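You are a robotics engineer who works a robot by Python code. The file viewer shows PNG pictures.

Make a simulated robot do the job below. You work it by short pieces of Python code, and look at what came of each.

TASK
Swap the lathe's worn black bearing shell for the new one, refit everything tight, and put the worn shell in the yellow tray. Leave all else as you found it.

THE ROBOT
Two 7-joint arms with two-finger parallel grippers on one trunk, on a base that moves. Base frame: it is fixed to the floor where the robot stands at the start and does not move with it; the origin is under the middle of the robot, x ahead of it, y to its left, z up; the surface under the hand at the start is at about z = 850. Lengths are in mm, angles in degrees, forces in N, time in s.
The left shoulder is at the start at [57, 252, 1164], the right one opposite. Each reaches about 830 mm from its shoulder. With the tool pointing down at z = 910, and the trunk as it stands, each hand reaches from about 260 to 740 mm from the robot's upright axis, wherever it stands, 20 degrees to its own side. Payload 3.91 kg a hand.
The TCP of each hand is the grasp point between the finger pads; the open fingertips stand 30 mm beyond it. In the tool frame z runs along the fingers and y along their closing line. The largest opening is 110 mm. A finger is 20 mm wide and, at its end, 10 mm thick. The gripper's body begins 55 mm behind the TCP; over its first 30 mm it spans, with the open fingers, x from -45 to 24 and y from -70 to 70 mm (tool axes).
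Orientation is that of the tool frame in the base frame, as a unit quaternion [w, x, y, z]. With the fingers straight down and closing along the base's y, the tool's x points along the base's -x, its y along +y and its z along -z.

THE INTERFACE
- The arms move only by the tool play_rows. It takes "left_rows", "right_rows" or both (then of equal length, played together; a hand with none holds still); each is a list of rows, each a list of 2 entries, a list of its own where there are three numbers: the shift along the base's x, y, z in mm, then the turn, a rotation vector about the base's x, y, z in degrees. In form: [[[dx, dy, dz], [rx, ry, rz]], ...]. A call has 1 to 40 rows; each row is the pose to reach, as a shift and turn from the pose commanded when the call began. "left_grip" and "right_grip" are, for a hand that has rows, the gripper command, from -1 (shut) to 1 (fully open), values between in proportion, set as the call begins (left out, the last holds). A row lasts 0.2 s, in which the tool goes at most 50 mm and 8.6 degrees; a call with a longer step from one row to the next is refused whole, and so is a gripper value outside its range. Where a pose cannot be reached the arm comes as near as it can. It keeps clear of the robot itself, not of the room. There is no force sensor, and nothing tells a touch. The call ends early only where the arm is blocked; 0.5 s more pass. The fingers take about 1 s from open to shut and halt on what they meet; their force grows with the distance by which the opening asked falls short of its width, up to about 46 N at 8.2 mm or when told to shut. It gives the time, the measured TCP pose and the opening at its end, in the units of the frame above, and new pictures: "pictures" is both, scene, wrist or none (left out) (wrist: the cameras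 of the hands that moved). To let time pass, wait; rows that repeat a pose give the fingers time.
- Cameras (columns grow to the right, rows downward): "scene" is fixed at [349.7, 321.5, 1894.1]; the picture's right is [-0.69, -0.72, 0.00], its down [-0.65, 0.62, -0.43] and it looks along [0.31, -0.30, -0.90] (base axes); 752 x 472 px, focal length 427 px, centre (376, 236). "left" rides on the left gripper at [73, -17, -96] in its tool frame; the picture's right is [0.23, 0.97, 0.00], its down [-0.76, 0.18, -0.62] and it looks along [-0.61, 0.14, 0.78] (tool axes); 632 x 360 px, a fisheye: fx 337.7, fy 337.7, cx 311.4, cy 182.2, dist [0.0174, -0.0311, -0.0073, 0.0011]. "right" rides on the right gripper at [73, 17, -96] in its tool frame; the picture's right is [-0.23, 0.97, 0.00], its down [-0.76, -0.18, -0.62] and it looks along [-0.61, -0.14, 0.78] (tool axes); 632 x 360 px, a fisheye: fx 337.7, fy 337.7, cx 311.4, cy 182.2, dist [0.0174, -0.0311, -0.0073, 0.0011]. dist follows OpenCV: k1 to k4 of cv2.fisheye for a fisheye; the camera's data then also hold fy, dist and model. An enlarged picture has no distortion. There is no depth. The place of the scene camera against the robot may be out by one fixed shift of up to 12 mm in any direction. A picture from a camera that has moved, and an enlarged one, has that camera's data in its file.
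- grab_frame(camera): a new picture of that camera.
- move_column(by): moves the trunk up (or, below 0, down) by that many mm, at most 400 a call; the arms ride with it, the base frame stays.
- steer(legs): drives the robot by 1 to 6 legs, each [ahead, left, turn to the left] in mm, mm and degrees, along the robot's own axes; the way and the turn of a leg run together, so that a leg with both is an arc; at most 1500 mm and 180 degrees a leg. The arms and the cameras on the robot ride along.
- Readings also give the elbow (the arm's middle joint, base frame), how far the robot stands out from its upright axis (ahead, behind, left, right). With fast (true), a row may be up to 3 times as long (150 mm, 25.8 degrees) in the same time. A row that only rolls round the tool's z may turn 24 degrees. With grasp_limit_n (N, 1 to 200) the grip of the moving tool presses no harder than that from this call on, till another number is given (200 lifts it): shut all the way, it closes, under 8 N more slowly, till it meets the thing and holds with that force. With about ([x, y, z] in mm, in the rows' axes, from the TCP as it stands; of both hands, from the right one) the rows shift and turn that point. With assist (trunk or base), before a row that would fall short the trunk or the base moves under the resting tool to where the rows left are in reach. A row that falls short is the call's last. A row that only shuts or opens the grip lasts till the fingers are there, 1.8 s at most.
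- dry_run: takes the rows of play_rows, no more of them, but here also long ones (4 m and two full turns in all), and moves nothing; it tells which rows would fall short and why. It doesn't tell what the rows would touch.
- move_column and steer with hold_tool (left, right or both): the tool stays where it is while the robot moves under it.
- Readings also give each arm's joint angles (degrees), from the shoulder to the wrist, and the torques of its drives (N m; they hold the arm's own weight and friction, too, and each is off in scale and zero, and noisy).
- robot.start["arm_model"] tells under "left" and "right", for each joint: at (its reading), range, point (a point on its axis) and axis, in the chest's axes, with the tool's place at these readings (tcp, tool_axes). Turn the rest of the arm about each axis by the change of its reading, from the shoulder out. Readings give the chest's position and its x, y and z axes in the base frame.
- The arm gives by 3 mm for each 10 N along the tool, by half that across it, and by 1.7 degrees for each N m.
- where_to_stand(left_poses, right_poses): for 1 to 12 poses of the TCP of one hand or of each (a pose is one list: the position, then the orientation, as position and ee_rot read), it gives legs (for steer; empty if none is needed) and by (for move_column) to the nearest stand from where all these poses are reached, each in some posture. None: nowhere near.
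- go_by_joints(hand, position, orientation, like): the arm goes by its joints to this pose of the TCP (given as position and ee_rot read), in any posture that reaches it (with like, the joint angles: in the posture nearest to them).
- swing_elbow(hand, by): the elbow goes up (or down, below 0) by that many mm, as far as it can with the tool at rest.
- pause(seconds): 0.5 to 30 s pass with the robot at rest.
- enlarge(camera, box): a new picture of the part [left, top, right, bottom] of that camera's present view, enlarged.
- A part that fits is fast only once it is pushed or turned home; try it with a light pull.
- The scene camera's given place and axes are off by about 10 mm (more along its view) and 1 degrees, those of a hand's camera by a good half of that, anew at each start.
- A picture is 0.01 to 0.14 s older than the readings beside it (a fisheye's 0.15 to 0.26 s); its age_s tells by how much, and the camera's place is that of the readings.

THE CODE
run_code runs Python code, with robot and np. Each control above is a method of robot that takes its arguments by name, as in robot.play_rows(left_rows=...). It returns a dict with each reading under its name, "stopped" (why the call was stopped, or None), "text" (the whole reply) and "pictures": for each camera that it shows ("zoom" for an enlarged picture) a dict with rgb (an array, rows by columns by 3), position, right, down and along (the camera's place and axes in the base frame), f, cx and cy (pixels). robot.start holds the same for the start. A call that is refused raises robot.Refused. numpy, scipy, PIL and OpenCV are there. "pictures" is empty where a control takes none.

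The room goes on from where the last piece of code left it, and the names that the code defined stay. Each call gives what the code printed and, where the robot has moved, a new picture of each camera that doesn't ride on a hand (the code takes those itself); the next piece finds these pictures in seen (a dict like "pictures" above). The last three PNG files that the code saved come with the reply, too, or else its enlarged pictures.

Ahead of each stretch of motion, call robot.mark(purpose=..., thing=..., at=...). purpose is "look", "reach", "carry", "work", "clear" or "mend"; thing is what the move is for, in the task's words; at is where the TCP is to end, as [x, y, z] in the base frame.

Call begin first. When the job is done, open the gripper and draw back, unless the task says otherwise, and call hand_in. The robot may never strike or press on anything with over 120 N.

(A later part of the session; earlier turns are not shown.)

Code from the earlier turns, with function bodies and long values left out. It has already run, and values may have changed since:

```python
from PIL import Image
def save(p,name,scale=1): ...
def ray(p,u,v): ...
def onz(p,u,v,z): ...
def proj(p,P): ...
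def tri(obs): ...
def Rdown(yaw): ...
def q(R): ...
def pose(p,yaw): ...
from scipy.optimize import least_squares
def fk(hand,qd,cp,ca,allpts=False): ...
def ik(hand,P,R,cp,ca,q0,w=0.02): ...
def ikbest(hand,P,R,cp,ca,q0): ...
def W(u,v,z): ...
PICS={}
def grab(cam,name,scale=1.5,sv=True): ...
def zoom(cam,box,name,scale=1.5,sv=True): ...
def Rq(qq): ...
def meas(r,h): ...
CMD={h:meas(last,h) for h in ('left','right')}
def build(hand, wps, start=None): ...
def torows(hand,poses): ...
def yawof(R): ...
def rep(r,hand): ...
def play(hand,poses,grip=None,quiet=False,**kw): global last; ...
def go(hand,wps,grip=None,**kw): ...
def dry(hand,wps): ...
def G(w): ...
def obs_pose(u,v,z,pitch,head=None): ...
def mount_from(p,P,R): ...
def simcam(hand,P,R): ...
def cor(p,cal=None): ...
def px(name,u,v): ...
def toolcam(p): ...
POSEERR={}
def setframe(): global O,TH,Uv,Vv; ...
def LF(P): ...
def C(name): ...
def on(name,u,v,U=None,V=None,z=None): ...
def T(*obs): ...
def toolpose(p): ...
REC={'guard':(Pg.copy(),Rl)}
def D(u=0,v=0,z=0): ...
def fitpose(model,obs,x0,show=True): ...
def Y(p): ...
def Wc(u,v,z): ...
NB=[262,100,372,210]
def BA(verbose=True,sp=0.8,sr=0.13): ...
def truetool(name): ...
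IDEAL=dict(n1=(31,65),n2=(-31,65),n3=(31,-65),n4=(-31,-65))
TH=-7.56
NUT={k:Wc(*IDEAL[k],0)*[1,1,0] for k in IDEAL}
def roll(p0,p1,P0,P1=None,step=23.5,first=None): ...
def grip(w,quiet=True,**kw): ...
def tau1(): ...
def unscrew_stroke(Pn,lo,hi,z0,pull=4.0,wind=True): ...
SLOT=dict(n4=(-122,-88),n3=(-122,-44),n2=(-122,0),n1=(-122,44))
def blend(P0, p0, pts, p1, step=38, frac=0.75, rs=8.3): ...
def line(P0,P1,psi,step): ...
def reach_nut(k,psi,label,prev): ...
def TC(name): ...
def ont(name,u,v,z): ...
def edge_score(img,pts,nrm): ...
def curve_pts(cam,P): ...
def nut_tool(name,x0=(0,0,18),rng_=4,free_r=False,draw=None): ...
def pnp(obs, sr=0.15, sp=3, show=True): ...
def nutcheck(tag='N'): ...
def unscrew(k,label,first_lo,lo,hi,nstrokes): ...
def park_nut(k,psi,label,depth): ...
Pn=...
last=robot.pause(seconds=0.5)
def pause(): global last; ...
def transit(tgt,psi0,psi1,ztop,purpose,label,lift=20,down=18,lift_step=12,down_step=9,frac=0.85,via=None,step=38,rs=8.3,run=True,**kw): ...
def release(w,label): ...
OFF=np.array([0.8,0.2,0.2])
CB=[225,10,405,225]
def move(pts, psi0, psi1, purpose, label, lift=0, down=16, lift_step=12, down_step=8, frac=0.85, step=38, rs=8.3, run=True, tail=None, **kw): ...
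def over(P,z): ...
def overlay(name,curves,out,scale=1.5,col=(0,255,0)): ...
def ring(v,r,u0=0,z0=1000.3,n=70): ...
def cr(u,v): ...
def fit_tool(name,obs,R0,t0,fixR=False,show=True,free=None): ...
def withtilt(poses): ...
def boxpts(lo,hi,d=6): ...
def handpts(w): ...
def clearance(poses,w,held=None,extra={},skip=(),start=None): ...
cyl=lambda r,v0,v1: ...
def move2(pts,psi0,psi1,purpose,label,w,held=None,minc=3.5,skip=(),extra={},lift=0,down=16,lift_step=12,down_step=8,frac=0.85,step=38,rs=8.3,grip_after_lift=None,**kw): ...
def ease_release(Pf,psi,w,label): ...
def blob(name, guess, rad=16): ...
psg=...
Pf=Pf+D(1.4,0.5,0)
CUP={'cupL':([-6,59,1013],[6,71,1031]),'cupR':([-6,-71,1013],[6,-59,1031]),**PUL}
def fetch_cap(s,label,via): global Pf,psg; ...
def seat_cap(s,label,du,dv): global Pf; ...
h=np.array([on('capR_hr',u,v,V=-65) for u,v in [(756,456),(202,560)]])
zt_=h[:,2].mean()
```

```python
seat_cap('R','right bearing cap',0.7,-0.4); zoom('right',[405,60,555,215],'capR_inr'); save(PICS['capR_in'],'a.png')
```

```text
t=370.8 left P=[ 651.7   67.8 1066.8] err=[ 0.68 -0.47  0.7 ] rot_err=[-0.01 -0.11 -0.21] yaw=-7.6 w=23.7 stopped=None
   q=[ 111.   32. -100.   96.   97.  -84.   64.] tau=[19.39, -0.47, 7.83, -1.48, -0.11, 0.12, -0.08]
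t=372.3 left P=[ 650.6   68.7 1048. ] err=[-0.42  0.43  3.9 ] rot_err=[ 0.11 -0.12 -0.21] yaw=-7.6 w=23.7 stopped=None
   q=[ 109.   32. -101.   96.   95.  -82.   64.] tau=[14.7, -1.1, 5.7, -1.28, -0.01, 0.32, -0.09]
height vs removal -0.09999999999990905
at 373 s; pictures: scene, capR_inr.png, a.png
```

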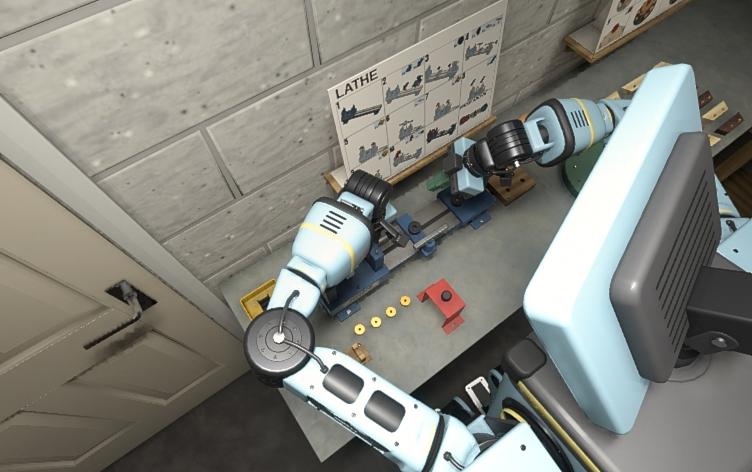

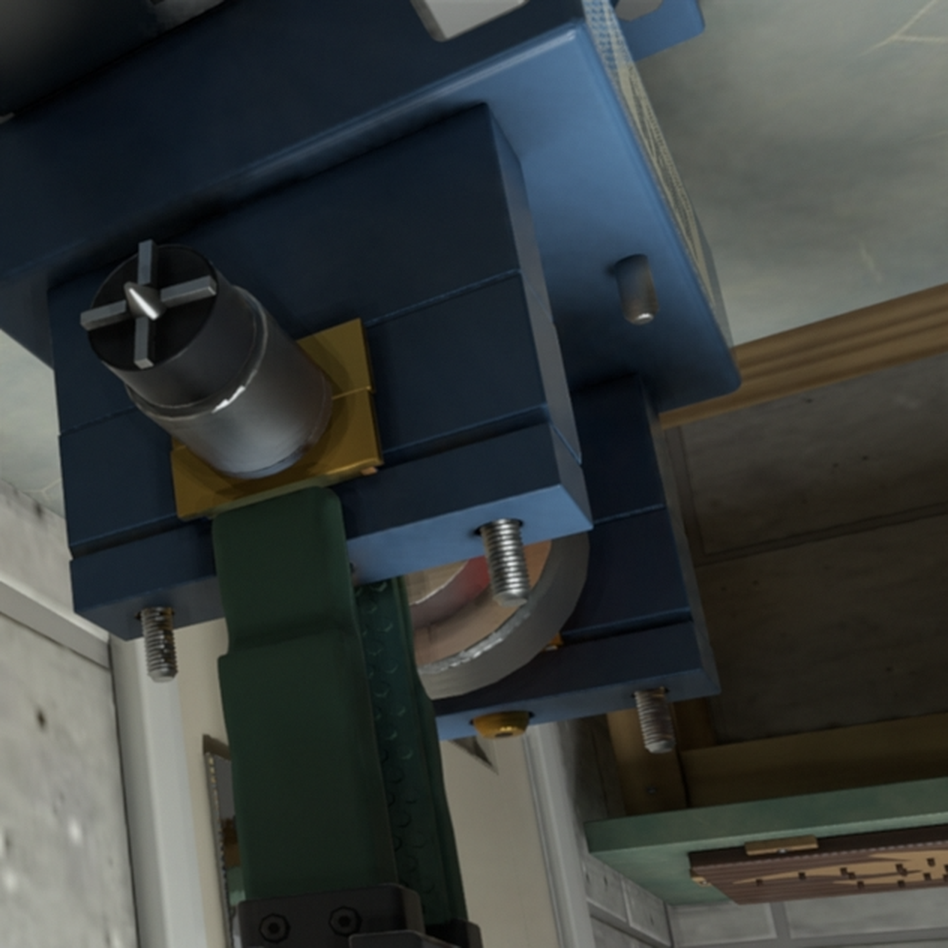

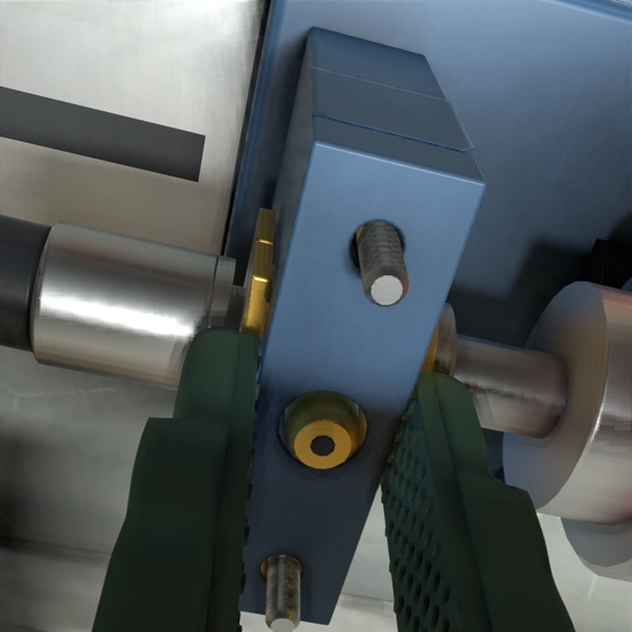

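```python
CUP['capR']=([-43,-77,1013],[43,-53,1026.5])
heldNut=np.array([[r*np.cos(a),r*np.sin(a),z] for r,z in [(12.7,18),(12.7,28),(7,38)] for a in np.linspace(0,6.28,16)])
NT={}
def fetch_nut(k,psi_from,psi_hi,label,fast=False):
    Pc=CMD['left'][0]; tgt=REC[k]+[0,0,0.7]
    u,v=SLOT[k]
    ok=move2([over(Pc,1100),over(tgt,1095),tgt],psi_from,0,'reach',label,35,lift=20,down=20,extra=CUP,frac=0.62,rs=21 if fast else 8.3,**({'fast':True} if fast else {}))
    if not ok: return False
    pause(); zoom('left',NB,'NP',sv=False); x,f=nut_tool('NP',(0,0,17.8)); print('nut on bench',x,f)
    if f>-2.5 or np.hypot(x[0],x[1])>3: save(PICS['NP'],'NP.png'); return False
    P=CMD['left'][0]+(Y(0).apply([x[0],x[1],0]) if np.hypot(x[0],x[1])>0.6 else 0)
    play('left',[(P,Y(0))],grip=-1,quiet=True)
    if not 20<last['left_grip_width']<26: return False
    pause(); x,X=nutcheck('NG'); NT[k]=0.5*(x+X)
    hov=NUT[k]-Y(psi_hi).apply([NT[k][0],NT[k][1],0])+[0,0,1040.4+20+NT[k][2]+3]
    move2([over(P,1100),over(hov,1102),hov],0,psi_hi,'carry',label,23,held=heldNut,lift=12,lift_step=6,down=12,down_step=4,extra=CUP,frac=0.95)
    pause(); zoom('left',[170,0,460,215],'NH'); c=proj(C('capR_inr') | {},W(*IDEAL[k],1045))
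    c=proj(cor(grab('right','tmp',sv=False)),W(*IDEAL[k],1042)); zoom('right',[c[0]-35,c[1]-35,c[0]+35,c[1]+35],'NHr'); return True
ease_release(Pf,psg,35,'right bearing cap')
fetch_nut('n4',psg,95,'near right cap nut')
```

```text
t=377.6 left P=[526.7  61.3 887.1] err=[ 0.37 -0.12 -1.  ] rot_err=[ 0.22 -0.13  0.11] yaw=-7.5 w=35.1 stopped=None
   q=[  95.   31. -112.  114.   73.  -69.   89.] tau=[16.86, 0.3, 6.8, 1.17, -0.13, 0.02, -0.01]
nut on bench [-0.21 -1.21 17.8 ] -3.71
   nut in tool at z=18: [-0.26 -0.1 ] r [12.11  3.35] score -3.77  by size [-0.18 -0.12 17.88]
NOT RUN {'block': (19.9, 0), 'guardP': (15.1, 0), 'rest': (0.0, 2), 'studn4': (15.3, 12)} every row is in reach
at 380 s; pictures: scene, NH.png, NHr.png
```

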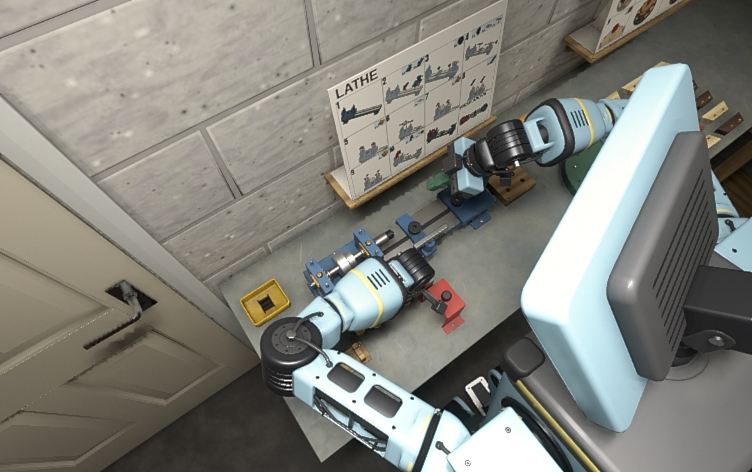

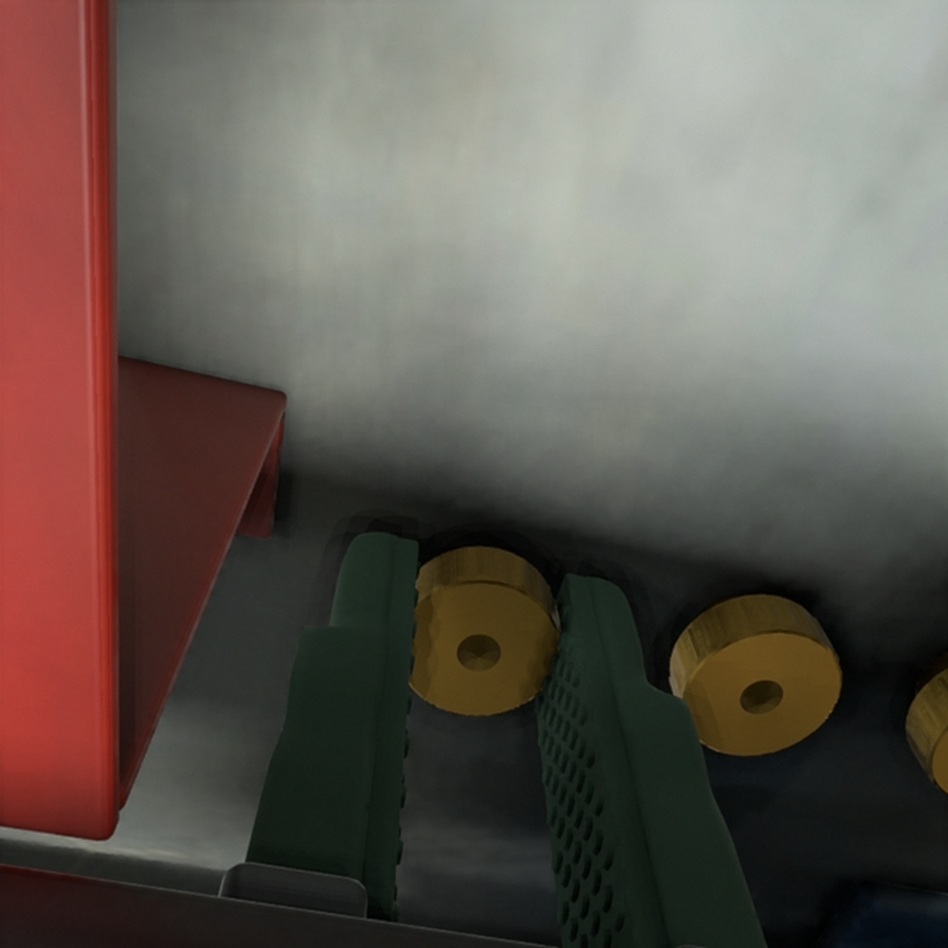

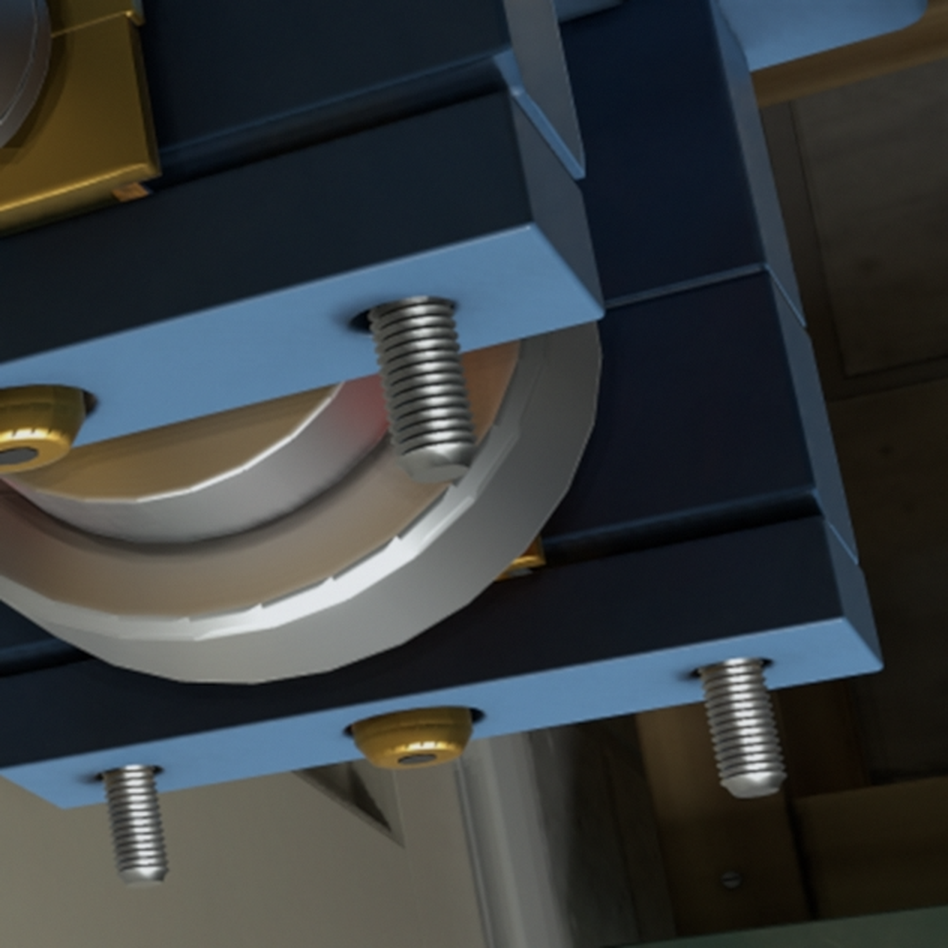

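```python
def carry_nut(k,psi_hi,label):
    P=CMD['left'][0]
    hov=NUT[k]-Y(psi_hi).apply([NT[k][0],NT[k][1],0])+[0,0,1040.4+20+NT[k][2]+3]
    if not move2([over(P,1102),over(hov,1104),hov],0,psi_hi,'carry',label,23,held=heldNut,lift=72,lift_step=24,down=12,down_step=4,extra=CUP,frac=0.95): return False
    pause(); zoom('left',[170,0,460,215],'NH')
    c=proj(cor(grab('right','tmp',sv=False)),W(*IDEAL[k],1042)); zoom('right',[c[0]-35,c[1]-35,c[0]+35,c[1]+35],'NHr'); return True
carry_nut('n4',95,'near right cap nut')
```

```text
t=383.9 left P=[ 619.    70.4 1081.5] err=[-0.44 -1.63  0.16] rot_err=[ 0.08 -0.08 -0.12] yaw=87.3 w=22.1 stopped=None
   q=[ 114.   34. -101.  103.   99.  -84.  164.] tau=[18.17, -0.88, 7.48, -1.42, -0.05, 0.07, -0.02]
at 384 s; pictures: scene, NH.png, NHr.png
```

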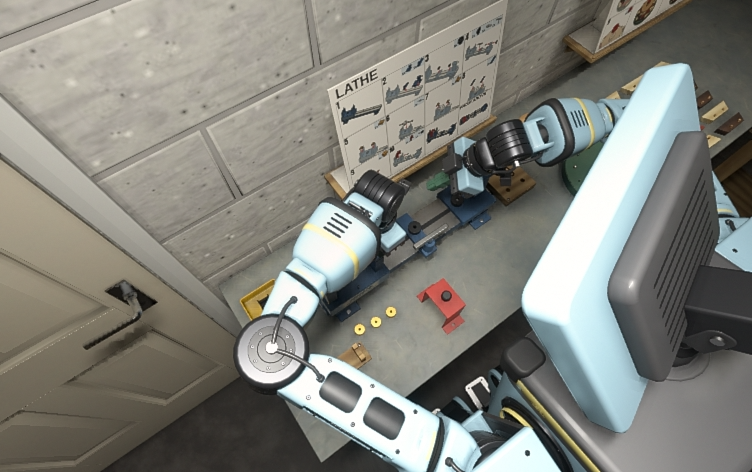

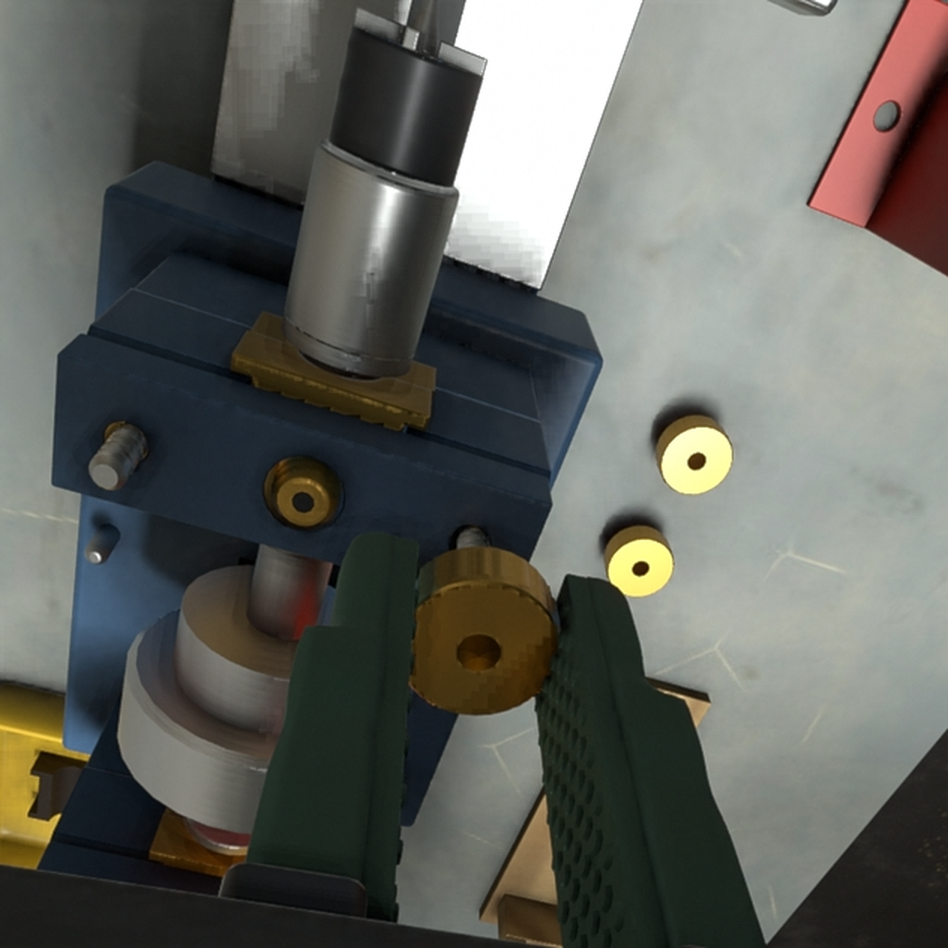

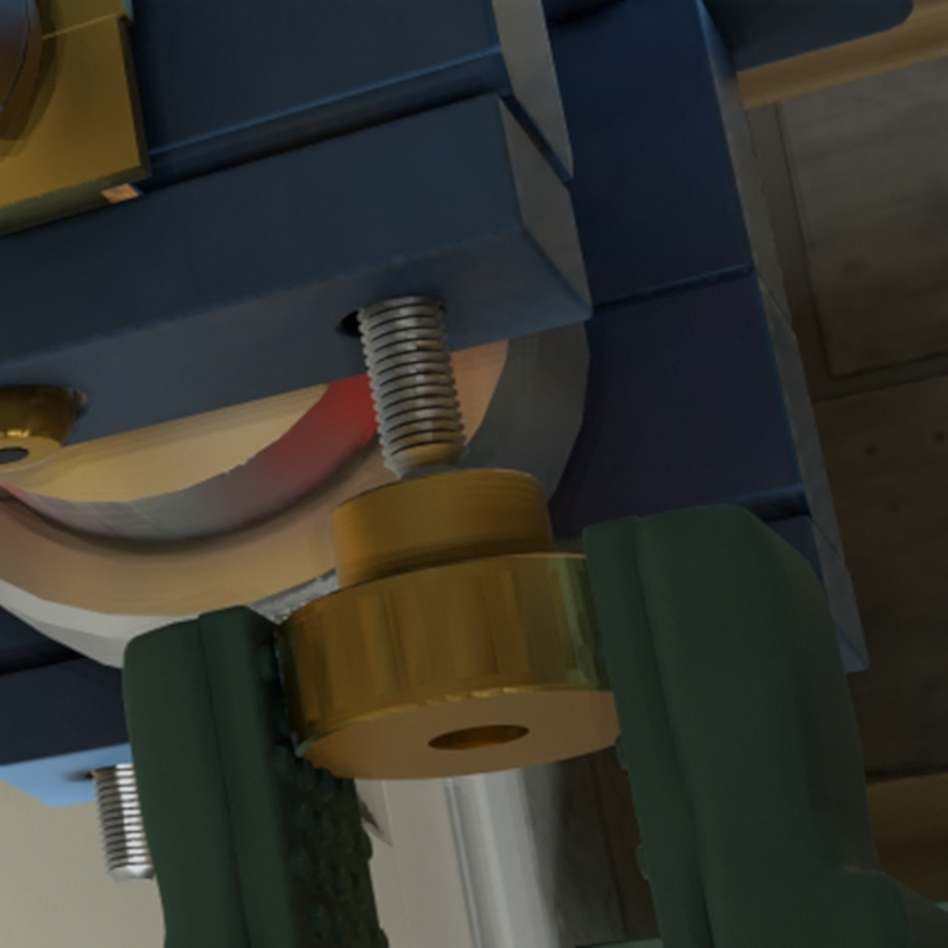

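```python
def rightoff(k,stud,neck,hole):
    V=IDEAL[k][1]; s=[on('NHr',*p,V=V) for p in stud]; n=on('NHr',*neck,V=V); h=on('NHr',*hole,V=V) if hole else None
    print('stud',s,'neck',n,'hole',h)
POSEERR.pop('NHr',None)
rightoff('n4',[(402,318),(427,450)],(438.5,506),(479,737))
pnp([('NH',(31,-65,1040.4),104,473),('NH',(0,-65,1030.55),302,502),('NH',(51.1,0,963.5),94,556),('NH',(42.4,-76.7,986),136,288),('NH',(-42.4,-76.7,986),536,418),('NH',(42.4,-76.7,951),176,253)],sp=1.5)
P,R=truetool('NH'); print('nut bottom',LF(P+R.apply(NT['n4']+[0,0,20])),R.as_matrix()[:2,2]*57.3)
```

```text
stud [array([ -31.71,  -65.  , 1027.15]), array([ -31.73,  -65.  , 1038.71])] neck [ -31.8   -65.   1043.54] hole [ -31.61  -65.   1062.8 ]
res [ 0.4 -0.2  0.6  0.1 -0.1 -0.6 -1.8  0.7  0.3  2.   0.1 -1.9] e [ 1.39  1.37 -1.38  0.06 -0.06  0.08]
nut bottom [ -31.35  -66.5  1045.35] [ 0.1  -0.01]
at 384 s; pictures: none, as the robot has not moved
```

```python
def pnpz(obs,ztool):
    n0=obs[0][0]
    def f(e):
        POSEERR[n0]=e
        return np.r_[np.concatenate([proj(C(n),W(*X))-np.array(px(n,u,v)) for n,X,u,v in obs]),e[:3]/2,e[3:]/0.15,(truetool(n0)[0][2]-ztool)/0.15]
    s=least_squares(f,np.zeros(6),loss='soft_l1',f_scale=1.5); POSEERR[n0]=s.x; print('res',s.fun[:-7].round(1))
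    return truetool(n0)
P,R=pnpz([('NH',(31,-65,1040.4),104,473),('NH',(0,-65,1030.55),302,502),('NH',(51.1,0,963.5),94,556),('NH',(42.4,-76.7,986),136,288),('NH',(-42.4,-76.7,986),536,418),('NH',(42.4,-76.7,951),176,253)],1063.3+NT['n4'][2])
print('nut bottom',LF(P+R.apply(NT['n4']+[0,0,20])))
def lower_nut(k,psi,label,du,dv):
    global Pn
    Pn=CMD['left'][0]*[1,1,0]+D(du,dv,0)+[0,0,1046.3+NT[k][2]]    # TCP with the nut home
    robot.mark(purpose='carry',thing=label,at=(Pn+[0,0,3]).round().tolist()); t0=tau1()
    play('left',line(CMD['left'][0],Pn+[0,0,15.5],psi,1.6)+line(Pn+[0,0,15.5],Pn+[0,0,8],psi,2.5))
    if tau1()<t0-3 or last['left_position'][2]-CMD['left'][0][2]>3.2: print('caught on the stud tip'); return False
    return True
ok=lower_nut('n4',95,'near right cap nut',0.15,0.3)
c=proj(cor(grab('right','tmp',sv=False)),W(*IDEAL['n4'],1040)); RB4=[c[0]-35,c[1]-35,c[0]+35,c[1]+35]
if ok:
    robot.mark(purpose='work',thing='near right cap nut',at=(Pn+[0,0,3]).round().tolist())
    play('left',line(Pn+[0,0,8],Pn+[0,0,2],95,3)+roll(95,-228,Pn+[0,0,2],Pn+[0,0,1.4],first=[12]))
    grip(33); play('left',roll(-228,95,CMD['left'][0],Pn+[0,0,2.8])); 
pause(); zoom('right',RB4,'T1'); nutcheck()
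```

```text
res [-0.6  0.2  1.3  0.7 -0.5  0.2 -2.2 -0.2  2.6  2.1  0.1 -2.9]
nut bottom [ -31.1   -65.64 1043.39]
t=385.7 left P=[ 619.4   71.7 1071.3] err=[-0.23 -0.6  -0.94] rot_err=[ 0.08 -0.08 -0.12] yaw=87.3 w=22.1 stopped=None
   q=[ 113.   34. -101.  104.   98.  -83.  164.] tau=[18.49, 0.01, 7.43, -1.24, -0.05, -0.12, 0.05]
t=389.6 left P=[ 618.7   72.5 1068.1] err=[-0.93  0.2   2.46] rot_err=[-0.15 -0.05 -0.13] yaw=124.3 w=22.1 stopped=None
   q=[ 106.   35.  -93.  104.   93.  -89. -158.] tau=[16.24, -0.06, 6.36, -0.66, 0.22, -0.48, -0.07]
t=393.4 left P=[ 619.    71.3 1068.5] err=[-0.63 -1.    1.46] rot_err=[0.17 0.16 0.45] yaw=87.9 w=33.2 stopped=None
   q=[ 114.   34. -103.  103.   98.  -82.  165.] tau=[18.4, -0.66, 7.46, -2.1, 0.01, -0.11, -0.04]
   nut in tool at z=18: [-0.29 -0.03] r [12.    3.35] score -4.46  by size [-0.92  0.15 18.97]
at 394 s; pictures: scene, T1.png
```

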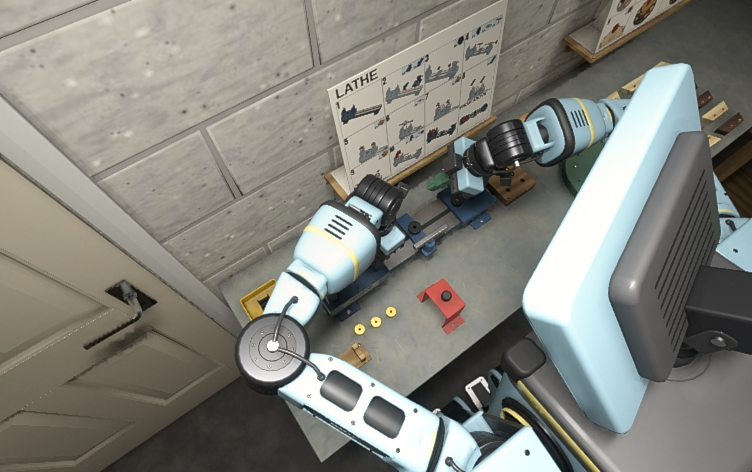

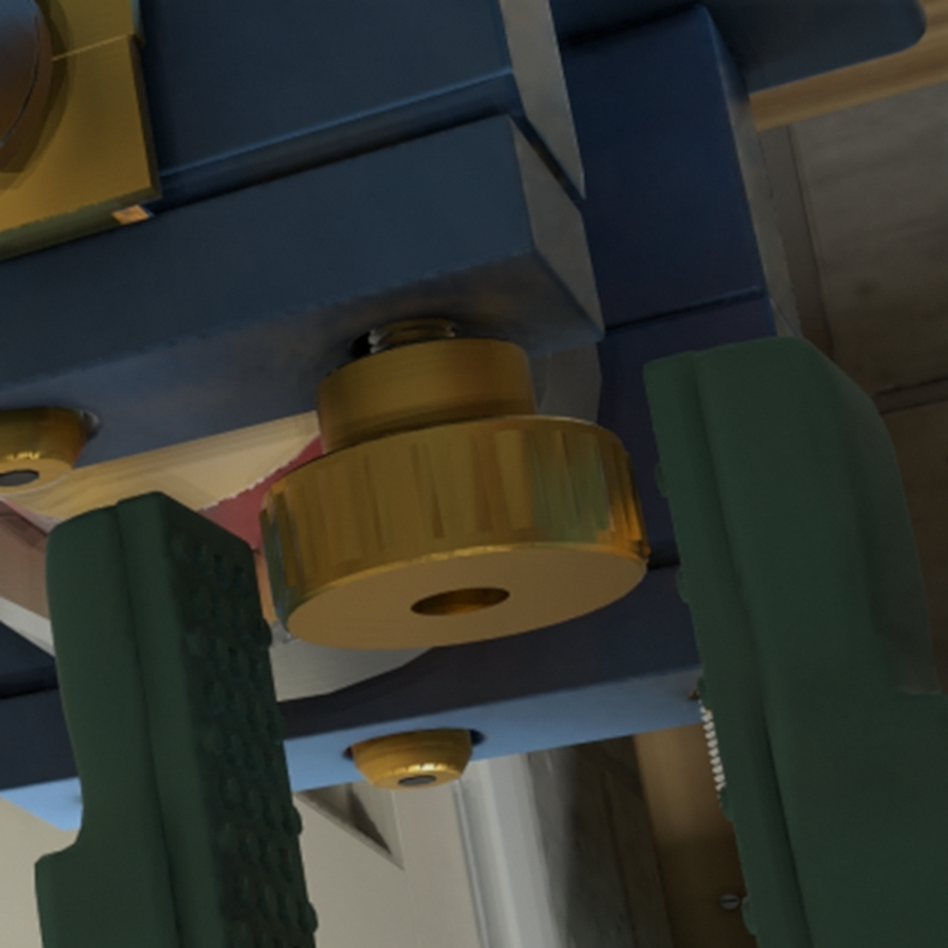

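```python
a=on('T1',461,601,V=-65); b=on('T1',17,478,V=-65); print(a-b, 'left to go',(a-b)[2]-15.9)
def screw_stroke(Pn,hi,lo,z0,label,wind_from=None):
    rise=(hi-lo)/360
    robot.mark(purpose='work',thing=label,at=(Pn+[0,0,z0-rise]).round().tolist())
    if wind_from is not None:
        grip(33); play('left',roll(wind_from,hi,CMD['left'][0],Pn+[0,0,z0]),quiet=True)
    grip(None); zoom('left',NB,'K0',sv=False)
    play('left',roll(hi,lo,Pn+[0,0,z0],Pn+[0,0,z0-rise-0.3],first=[12]),quiet=True)
    ye=(yawof(meas(last,'left')[1])-TH-lo+180)%360-180
    print(f'stroke {hi}->{lo}: tau1 {tau1()} tau7 {last["left_joint torques"][6]} yaw err {ye:.2f} w {last["left_grip_width"]}',last['stopped'])
    return abs(last['left_joint torques'][6])
L4='near right cap nut'
t=screw_stroke(Pn,95,-228,2.8,L4)
if t<0.25: t=screw_stroke(Pn,95,-228,1.9,L4,wind_from=-228)
if t<0.25: grip(33); play('left',roll(-228,95,CMD['left'][0],Pn+[0,0,1.0]))
pause(); zoom('right',RB4,'T2')
```

```text
[-31.03   0.    19.09] left to go 3.1862860507984347
stroke 95->-228: tau1 18.18 tau7 -0.05 yaw err -0.13 w 22.1 None
stroke 95->-228: tau1 15.4 tau7 -0.05 yaw err -0.13 w 22.2 None
t=409.6 left P=[ 621.3   72.4 1065. ] err=[ 1.67  0.1  -0.24] rot_err=[0.   0.   0.13] yaw=87.6 w=33.4 stopped=None
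   q=[ 112.   34. -102.  103.   97.  -82.  164.] tau=[18.0, -0.24, 7.64, -1.56, -0.12, 0.07, -0.05]
at 410 s; pictures: scene, T2.png
```

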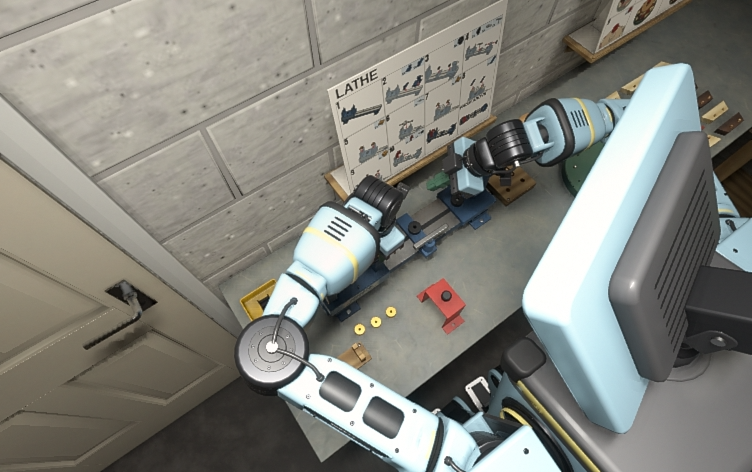

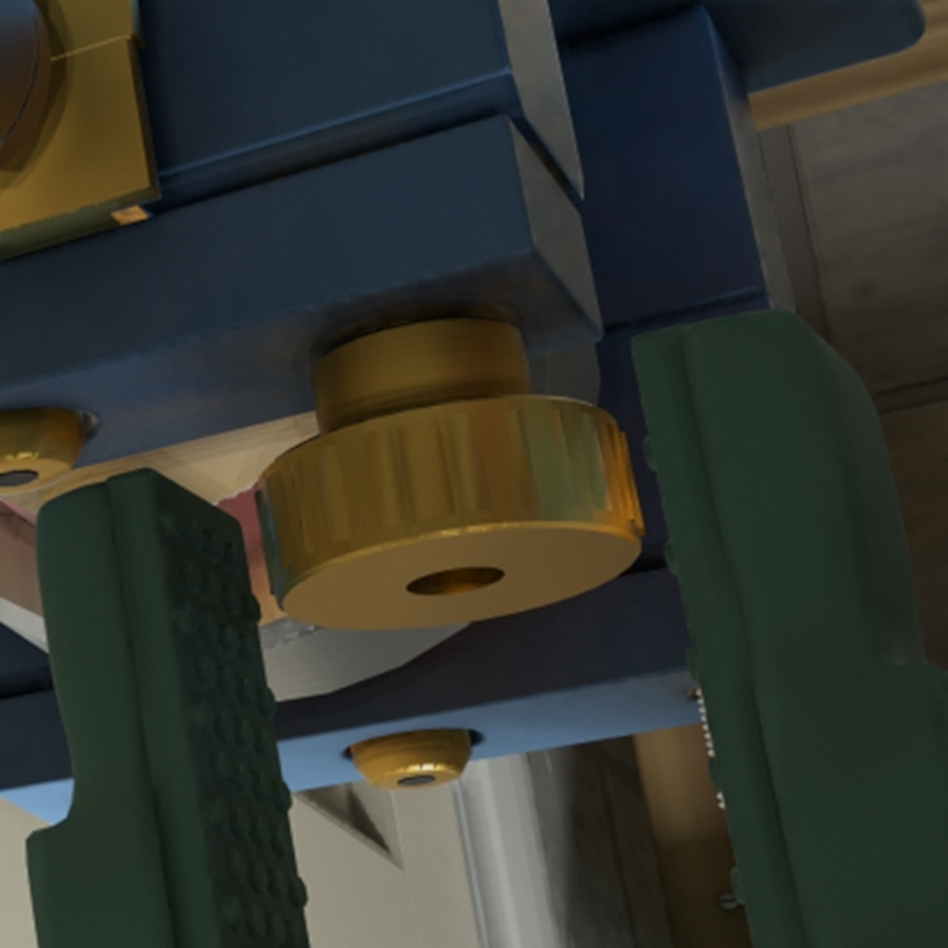

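```python
t=screw_stroke(Pn,95,-228,1.0,L4)
if t<0.25:
    t=screw_stroke(Pn,20,-85,0.2,L4,wind_from=-228); ps=-85
    while t<0.3 and ps>-205:
        play('left',roll(ps,ps-20,CMD['left'][0],step=10),quiet=True); ps-=20
        t=abs(last['left_joint torques'][6]); print(ps,'tau7',last['left_joint torques'][6],'yaw err',round((yawof(meas(last,'left')[1])-TH-ps+180)%360-180,2),last['left_grip_width'],last['stopped'])
pause(); rep(last,'left'); zoom('left',NB,'K1',sv=False); Image.fromarray(np.hstack([PICS[k]['rgb'] for k in ('K0','K1')])).save('cmp.png'); zoom('right',RB4,'T3')
```

```text
stroke 95->-228: tau1 17.48 tau7 -0.06 yaw err -0.23 w 22.3 None
stroke 20->-85: tau1 18.24 tau7 -0.03 yaw err -0.03 w 23.9 None
-105 tau7 -0.07 yaw err -0.03 23.9 None
-125 tau7 -0.05 yaw err -0.15 23.9 None
-145 tau7 -0.13 yaw err -0.01 23.9 None
-165 tau7 -0.24 yaw err 0.36 23.9 None
-185 tau7 -0.03 yaw err -0.18 22.9 None
-205 tau7 -0.56 yaw err 0.76 22.2 None
t=424.3 left P=[ 620.2   72.  1063.2] err=[ 0.57 -0.3  -0.65] rot_err=[ 0.3  -0.21  0.51] yaw=148.0 w=22.2 stopped=None
   q=[ 106.   35.  -94.  104.   93.  -88. -134.] tau=[17.07, -0.61, 7.22, -0.85, 0.07, 0.06, -0.3]
at 424 s; pictures: scene, cmp.png, T3.png
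```

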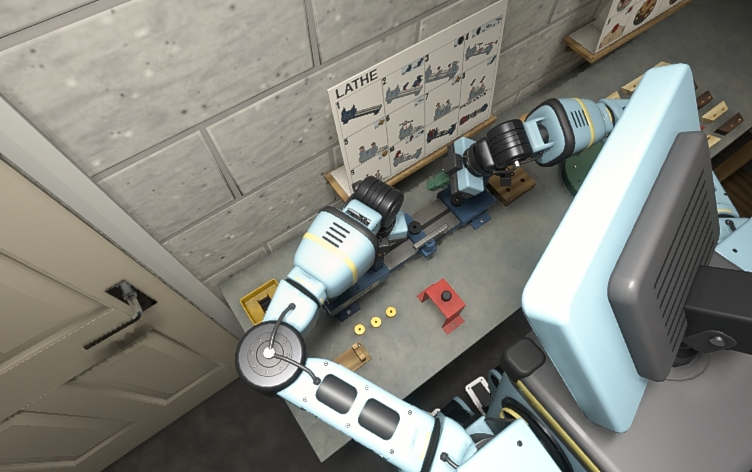

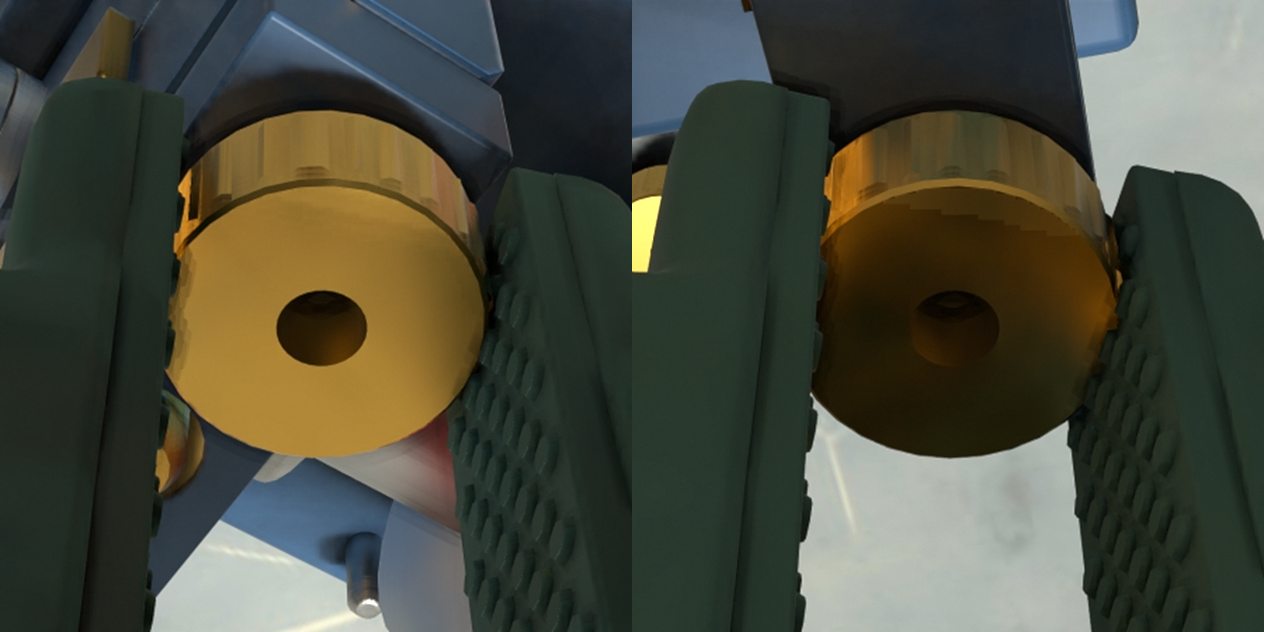

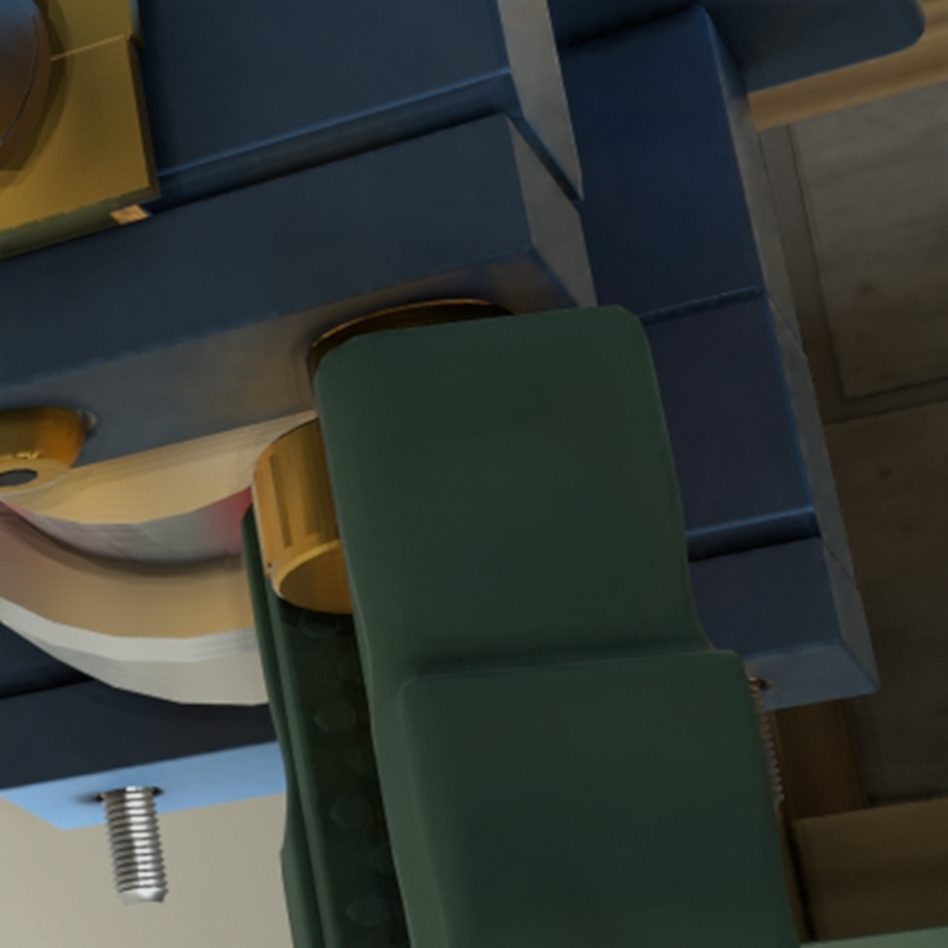

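```python
ims=[PICS['K1']['rgb'][60:330]]
for i in range(3):
    play('left',roll(ps,ps-8,CMD['left'][0],step=8),quiet=True); ps-=8
    print(ps,'tau7',last['left_joint torques'][6],'yaw err',round((yawof(meas(last,'left')[1])-TH-ps+180)%360-180,2),last['left_grip_width'],last['stopped'])
    ims.append(zoom('left',NB,'K2',sv=False)['rgb'][60:330])
Image.fromarray(np.vstack(ims)).save('cmp.png')
```

```text
-213 tau7 -0.72 yaw err 1.04 22.5 None
-221 tau7 -0.69 yaw err 1.12 22.8 None
-229 tau7 -0.55 yaw err 0.87 23.7 None
at 426 s; pictures: scene, cmp.png
```

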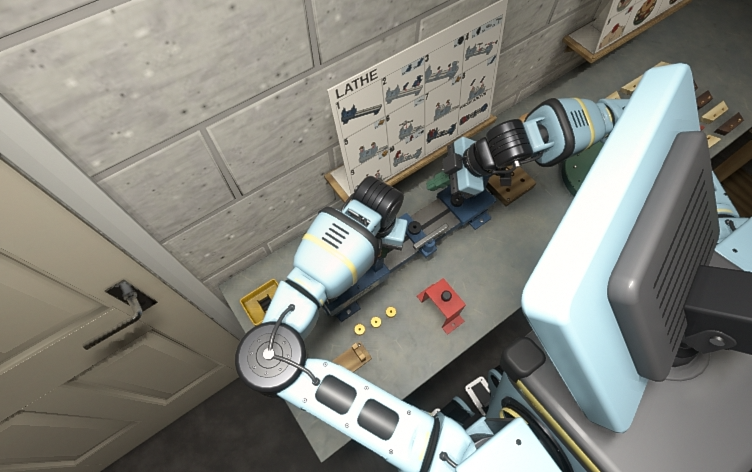

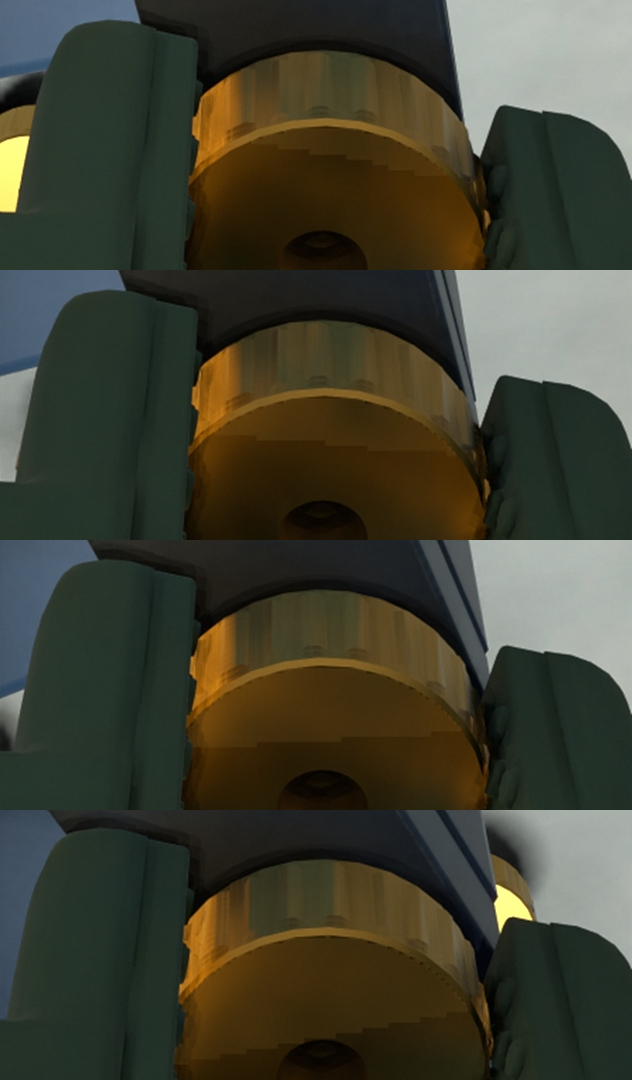

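```python
def fetch_nut(k,psi_from,label):
    Pc=CMD['left'][0]; tgt=REC[k]+[0,0,0.7]
    ok=move2([over(Pc,1102),over(tgt,1100),tgt],psi_from,0,'reach',label,35,lift=20,down=20,extra=CUP,frac=0.66,rs=22,fast=True,step=30)
    if not ok: return False
    pause(); zoom('left',NB,'NP',sv=False); x,f=nut_tool('NP',(0,0,17.8)); print('nut on bench',x,f)
    if f>-2.5 or np.hypot(x[0],x[1])>3: save(PICS['NP'],'NP.png'); return False
    P=CMD['left'][0]+(Y(0).apply([x[0],x[1],0]) if np.hypot(x[0],x[1])>0.6 else 0)
    play('left',[(P,Y(0))],grip=-1,quiet=True)
    if not 20<last['left_grip_width']<26: return False
    pause(); x,X=nutcheck('NG'); NT[k]=0.5*(x+X); return True
def nutdone(k,label):
    release(35,label); u,v=IDEAL[k]; CUP['nut'+k]=([u-13,v-13,1026],[u+13,v+13,1046.6])
nutdone('n4',L4); L3_='far right cap nut'
if fetch_nut('n3',ps,L3_): carry_nut('n3',105,L3_)
```

```text
t=430.9 left P=[532.4 104.  888.4] err=[ 0.28 -1.03  0.3 ] rot_err=[-0.01 -0.11 -0.01] yaw=-7.6 w=34.3 stopped=None
   q=[  94.   39. -112.  117.   72.  -69.   84.] tau=[15.55, 0.55, 6.58, 1.21, -0.1, 0.03, -0.08]
nut on bench [ 0.88  1.2  17.8 ] -3.58
   nut in tool at z=18: [ 0.41 -0.13] r [12.18  3.37] score -3.62  by size [ 0.89 -0.26 17.26]
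t=436.9 left P=[ 680.5   65.6 1080.6] err=[-0.55  1.29 -0.43] rot_err=[-0.16 -0.01  0.02] yaw=97.5 w=22.5 stopped=None
   q=[ 112.   29. -100.   88.   99.  -85.  164.] tau=[21.02, -0.59, 7.5, -1.73, -0.08, 0.09, 0.0]
at 437 s; pictures: scene, NH.png, NHr.png
```

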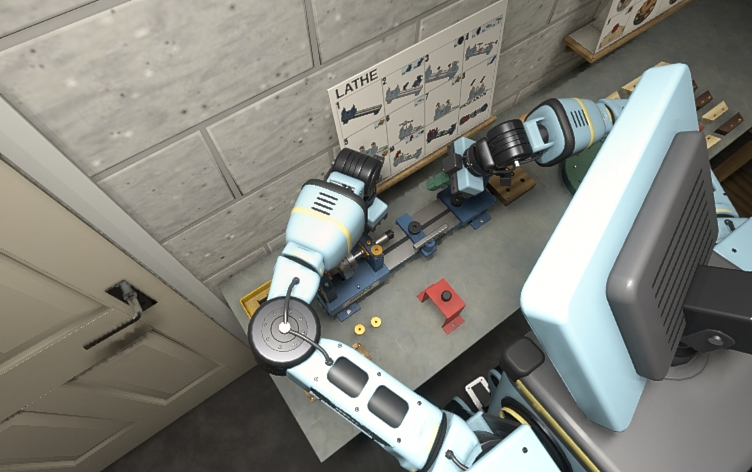

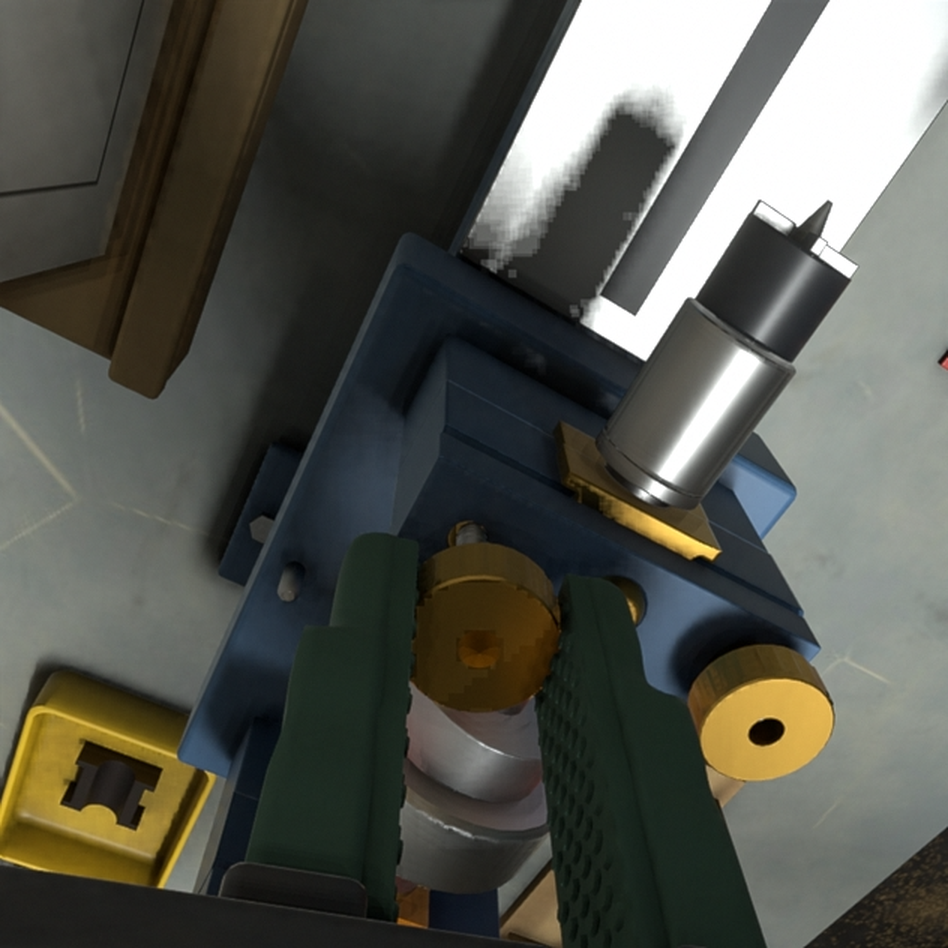

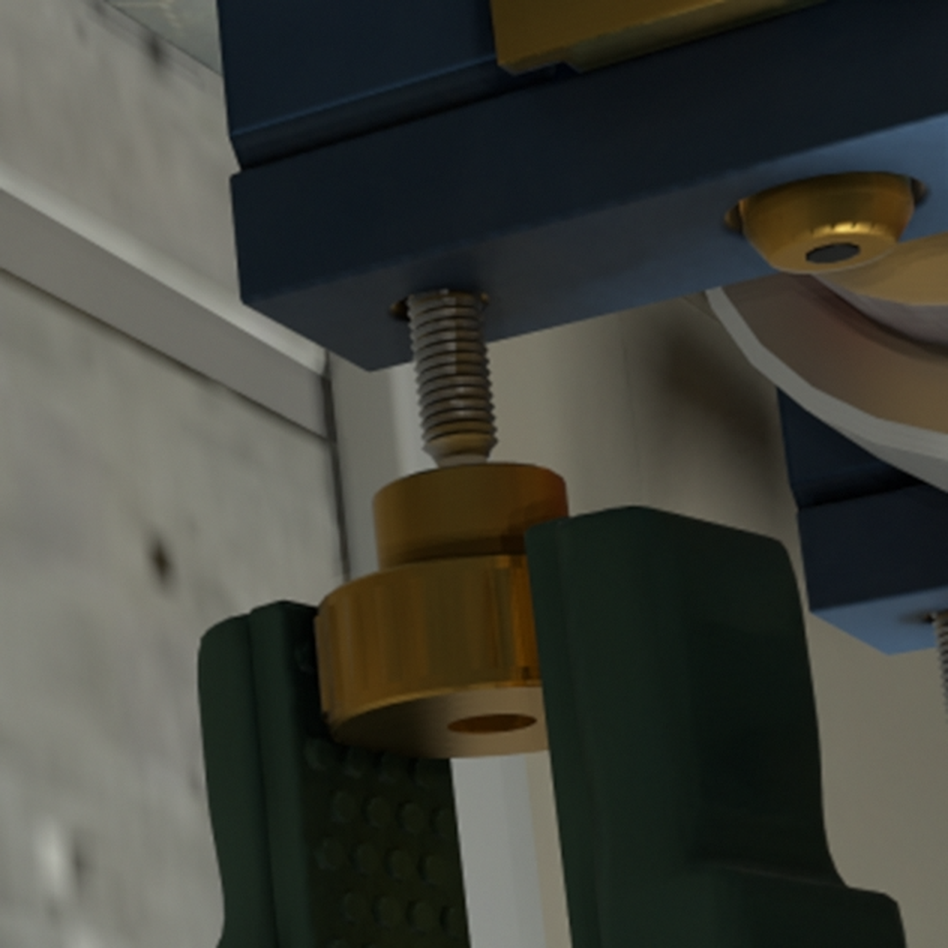

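```python
POSEERR.pop('NHr',None)
print(CMD['left'], NT)
```

```text
(array([ 681.05,   64.31, 1081.03]), Rotation.from_matrix(array([[ 0.13, -0.99,  0.  ],
                            [-0.99, -0.13,  0.  ],
                            [-0.  ,  0.  , -1.  ]]))) {'n4': array([-0.22, -0.11, 17.94]), 'n3': array([ 0.65, -0.19, 17.63])}
at 437 s; pictures: none, as the robot has not moved
```

```python
rightoff('n3',[(446,310),(460,440)],(470,497),(492,723))
obs=[('NH',(-31,-65,1046.45),766,732),('NH',(51.1,0,963.5),287,594),('NH',(42.4,-76.7,986),446,378),('NH',(42.4,-76.7,951),449,337)]
P,R=pnpz(obs,CMD['left'][0][2])
print(P,LF(P)); nut=P+R.apply(NT['n3']); print('nut',LF(nut), 'ideal',IDEAL['n3'])
print('cmd nut',LF(CMD['left'][0]+Y(105).apply(NT['n3'])), 'OFF',OFF, NUT)
print(on('NH',467,535,z=1026.3))
save(PICS['NH'],'NH.png'); save(PICS['NHr'],'NHr.png')
```

```text
stud [array([  29.59,  -65.  , 1027.28]), array([  29.64,  -65.  , 1038.67])] neck [  29.34  -65.   1043.65] hole [  29.61  -65.   1062.64]
res [ 0.5  0.3 -0.8  0.3  0.6  1.3 -0.7 -3.3]
[ 680.98   64.24 1081.07] [  30.17  -65.16 1081.07]
nut [  30.54  -65.84 1063.44] ideal (31, -65)
cmd nut [  30.58  -65.66 1063.4 ] OFF [0.8 0.2 0.2] {'n1': array([698.13, 192.96,  -0.  ]), 'n2': array([636.67, 201.11,  -0.  ]), 'n3': array([681.33,  63.69,   0.  ]), 'n4': array([619.57,  72.24,  -0.  ])}
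[  32.    -65.36 1026.3 ]
at 437 s; pictures: NH.png, NHr.png
```

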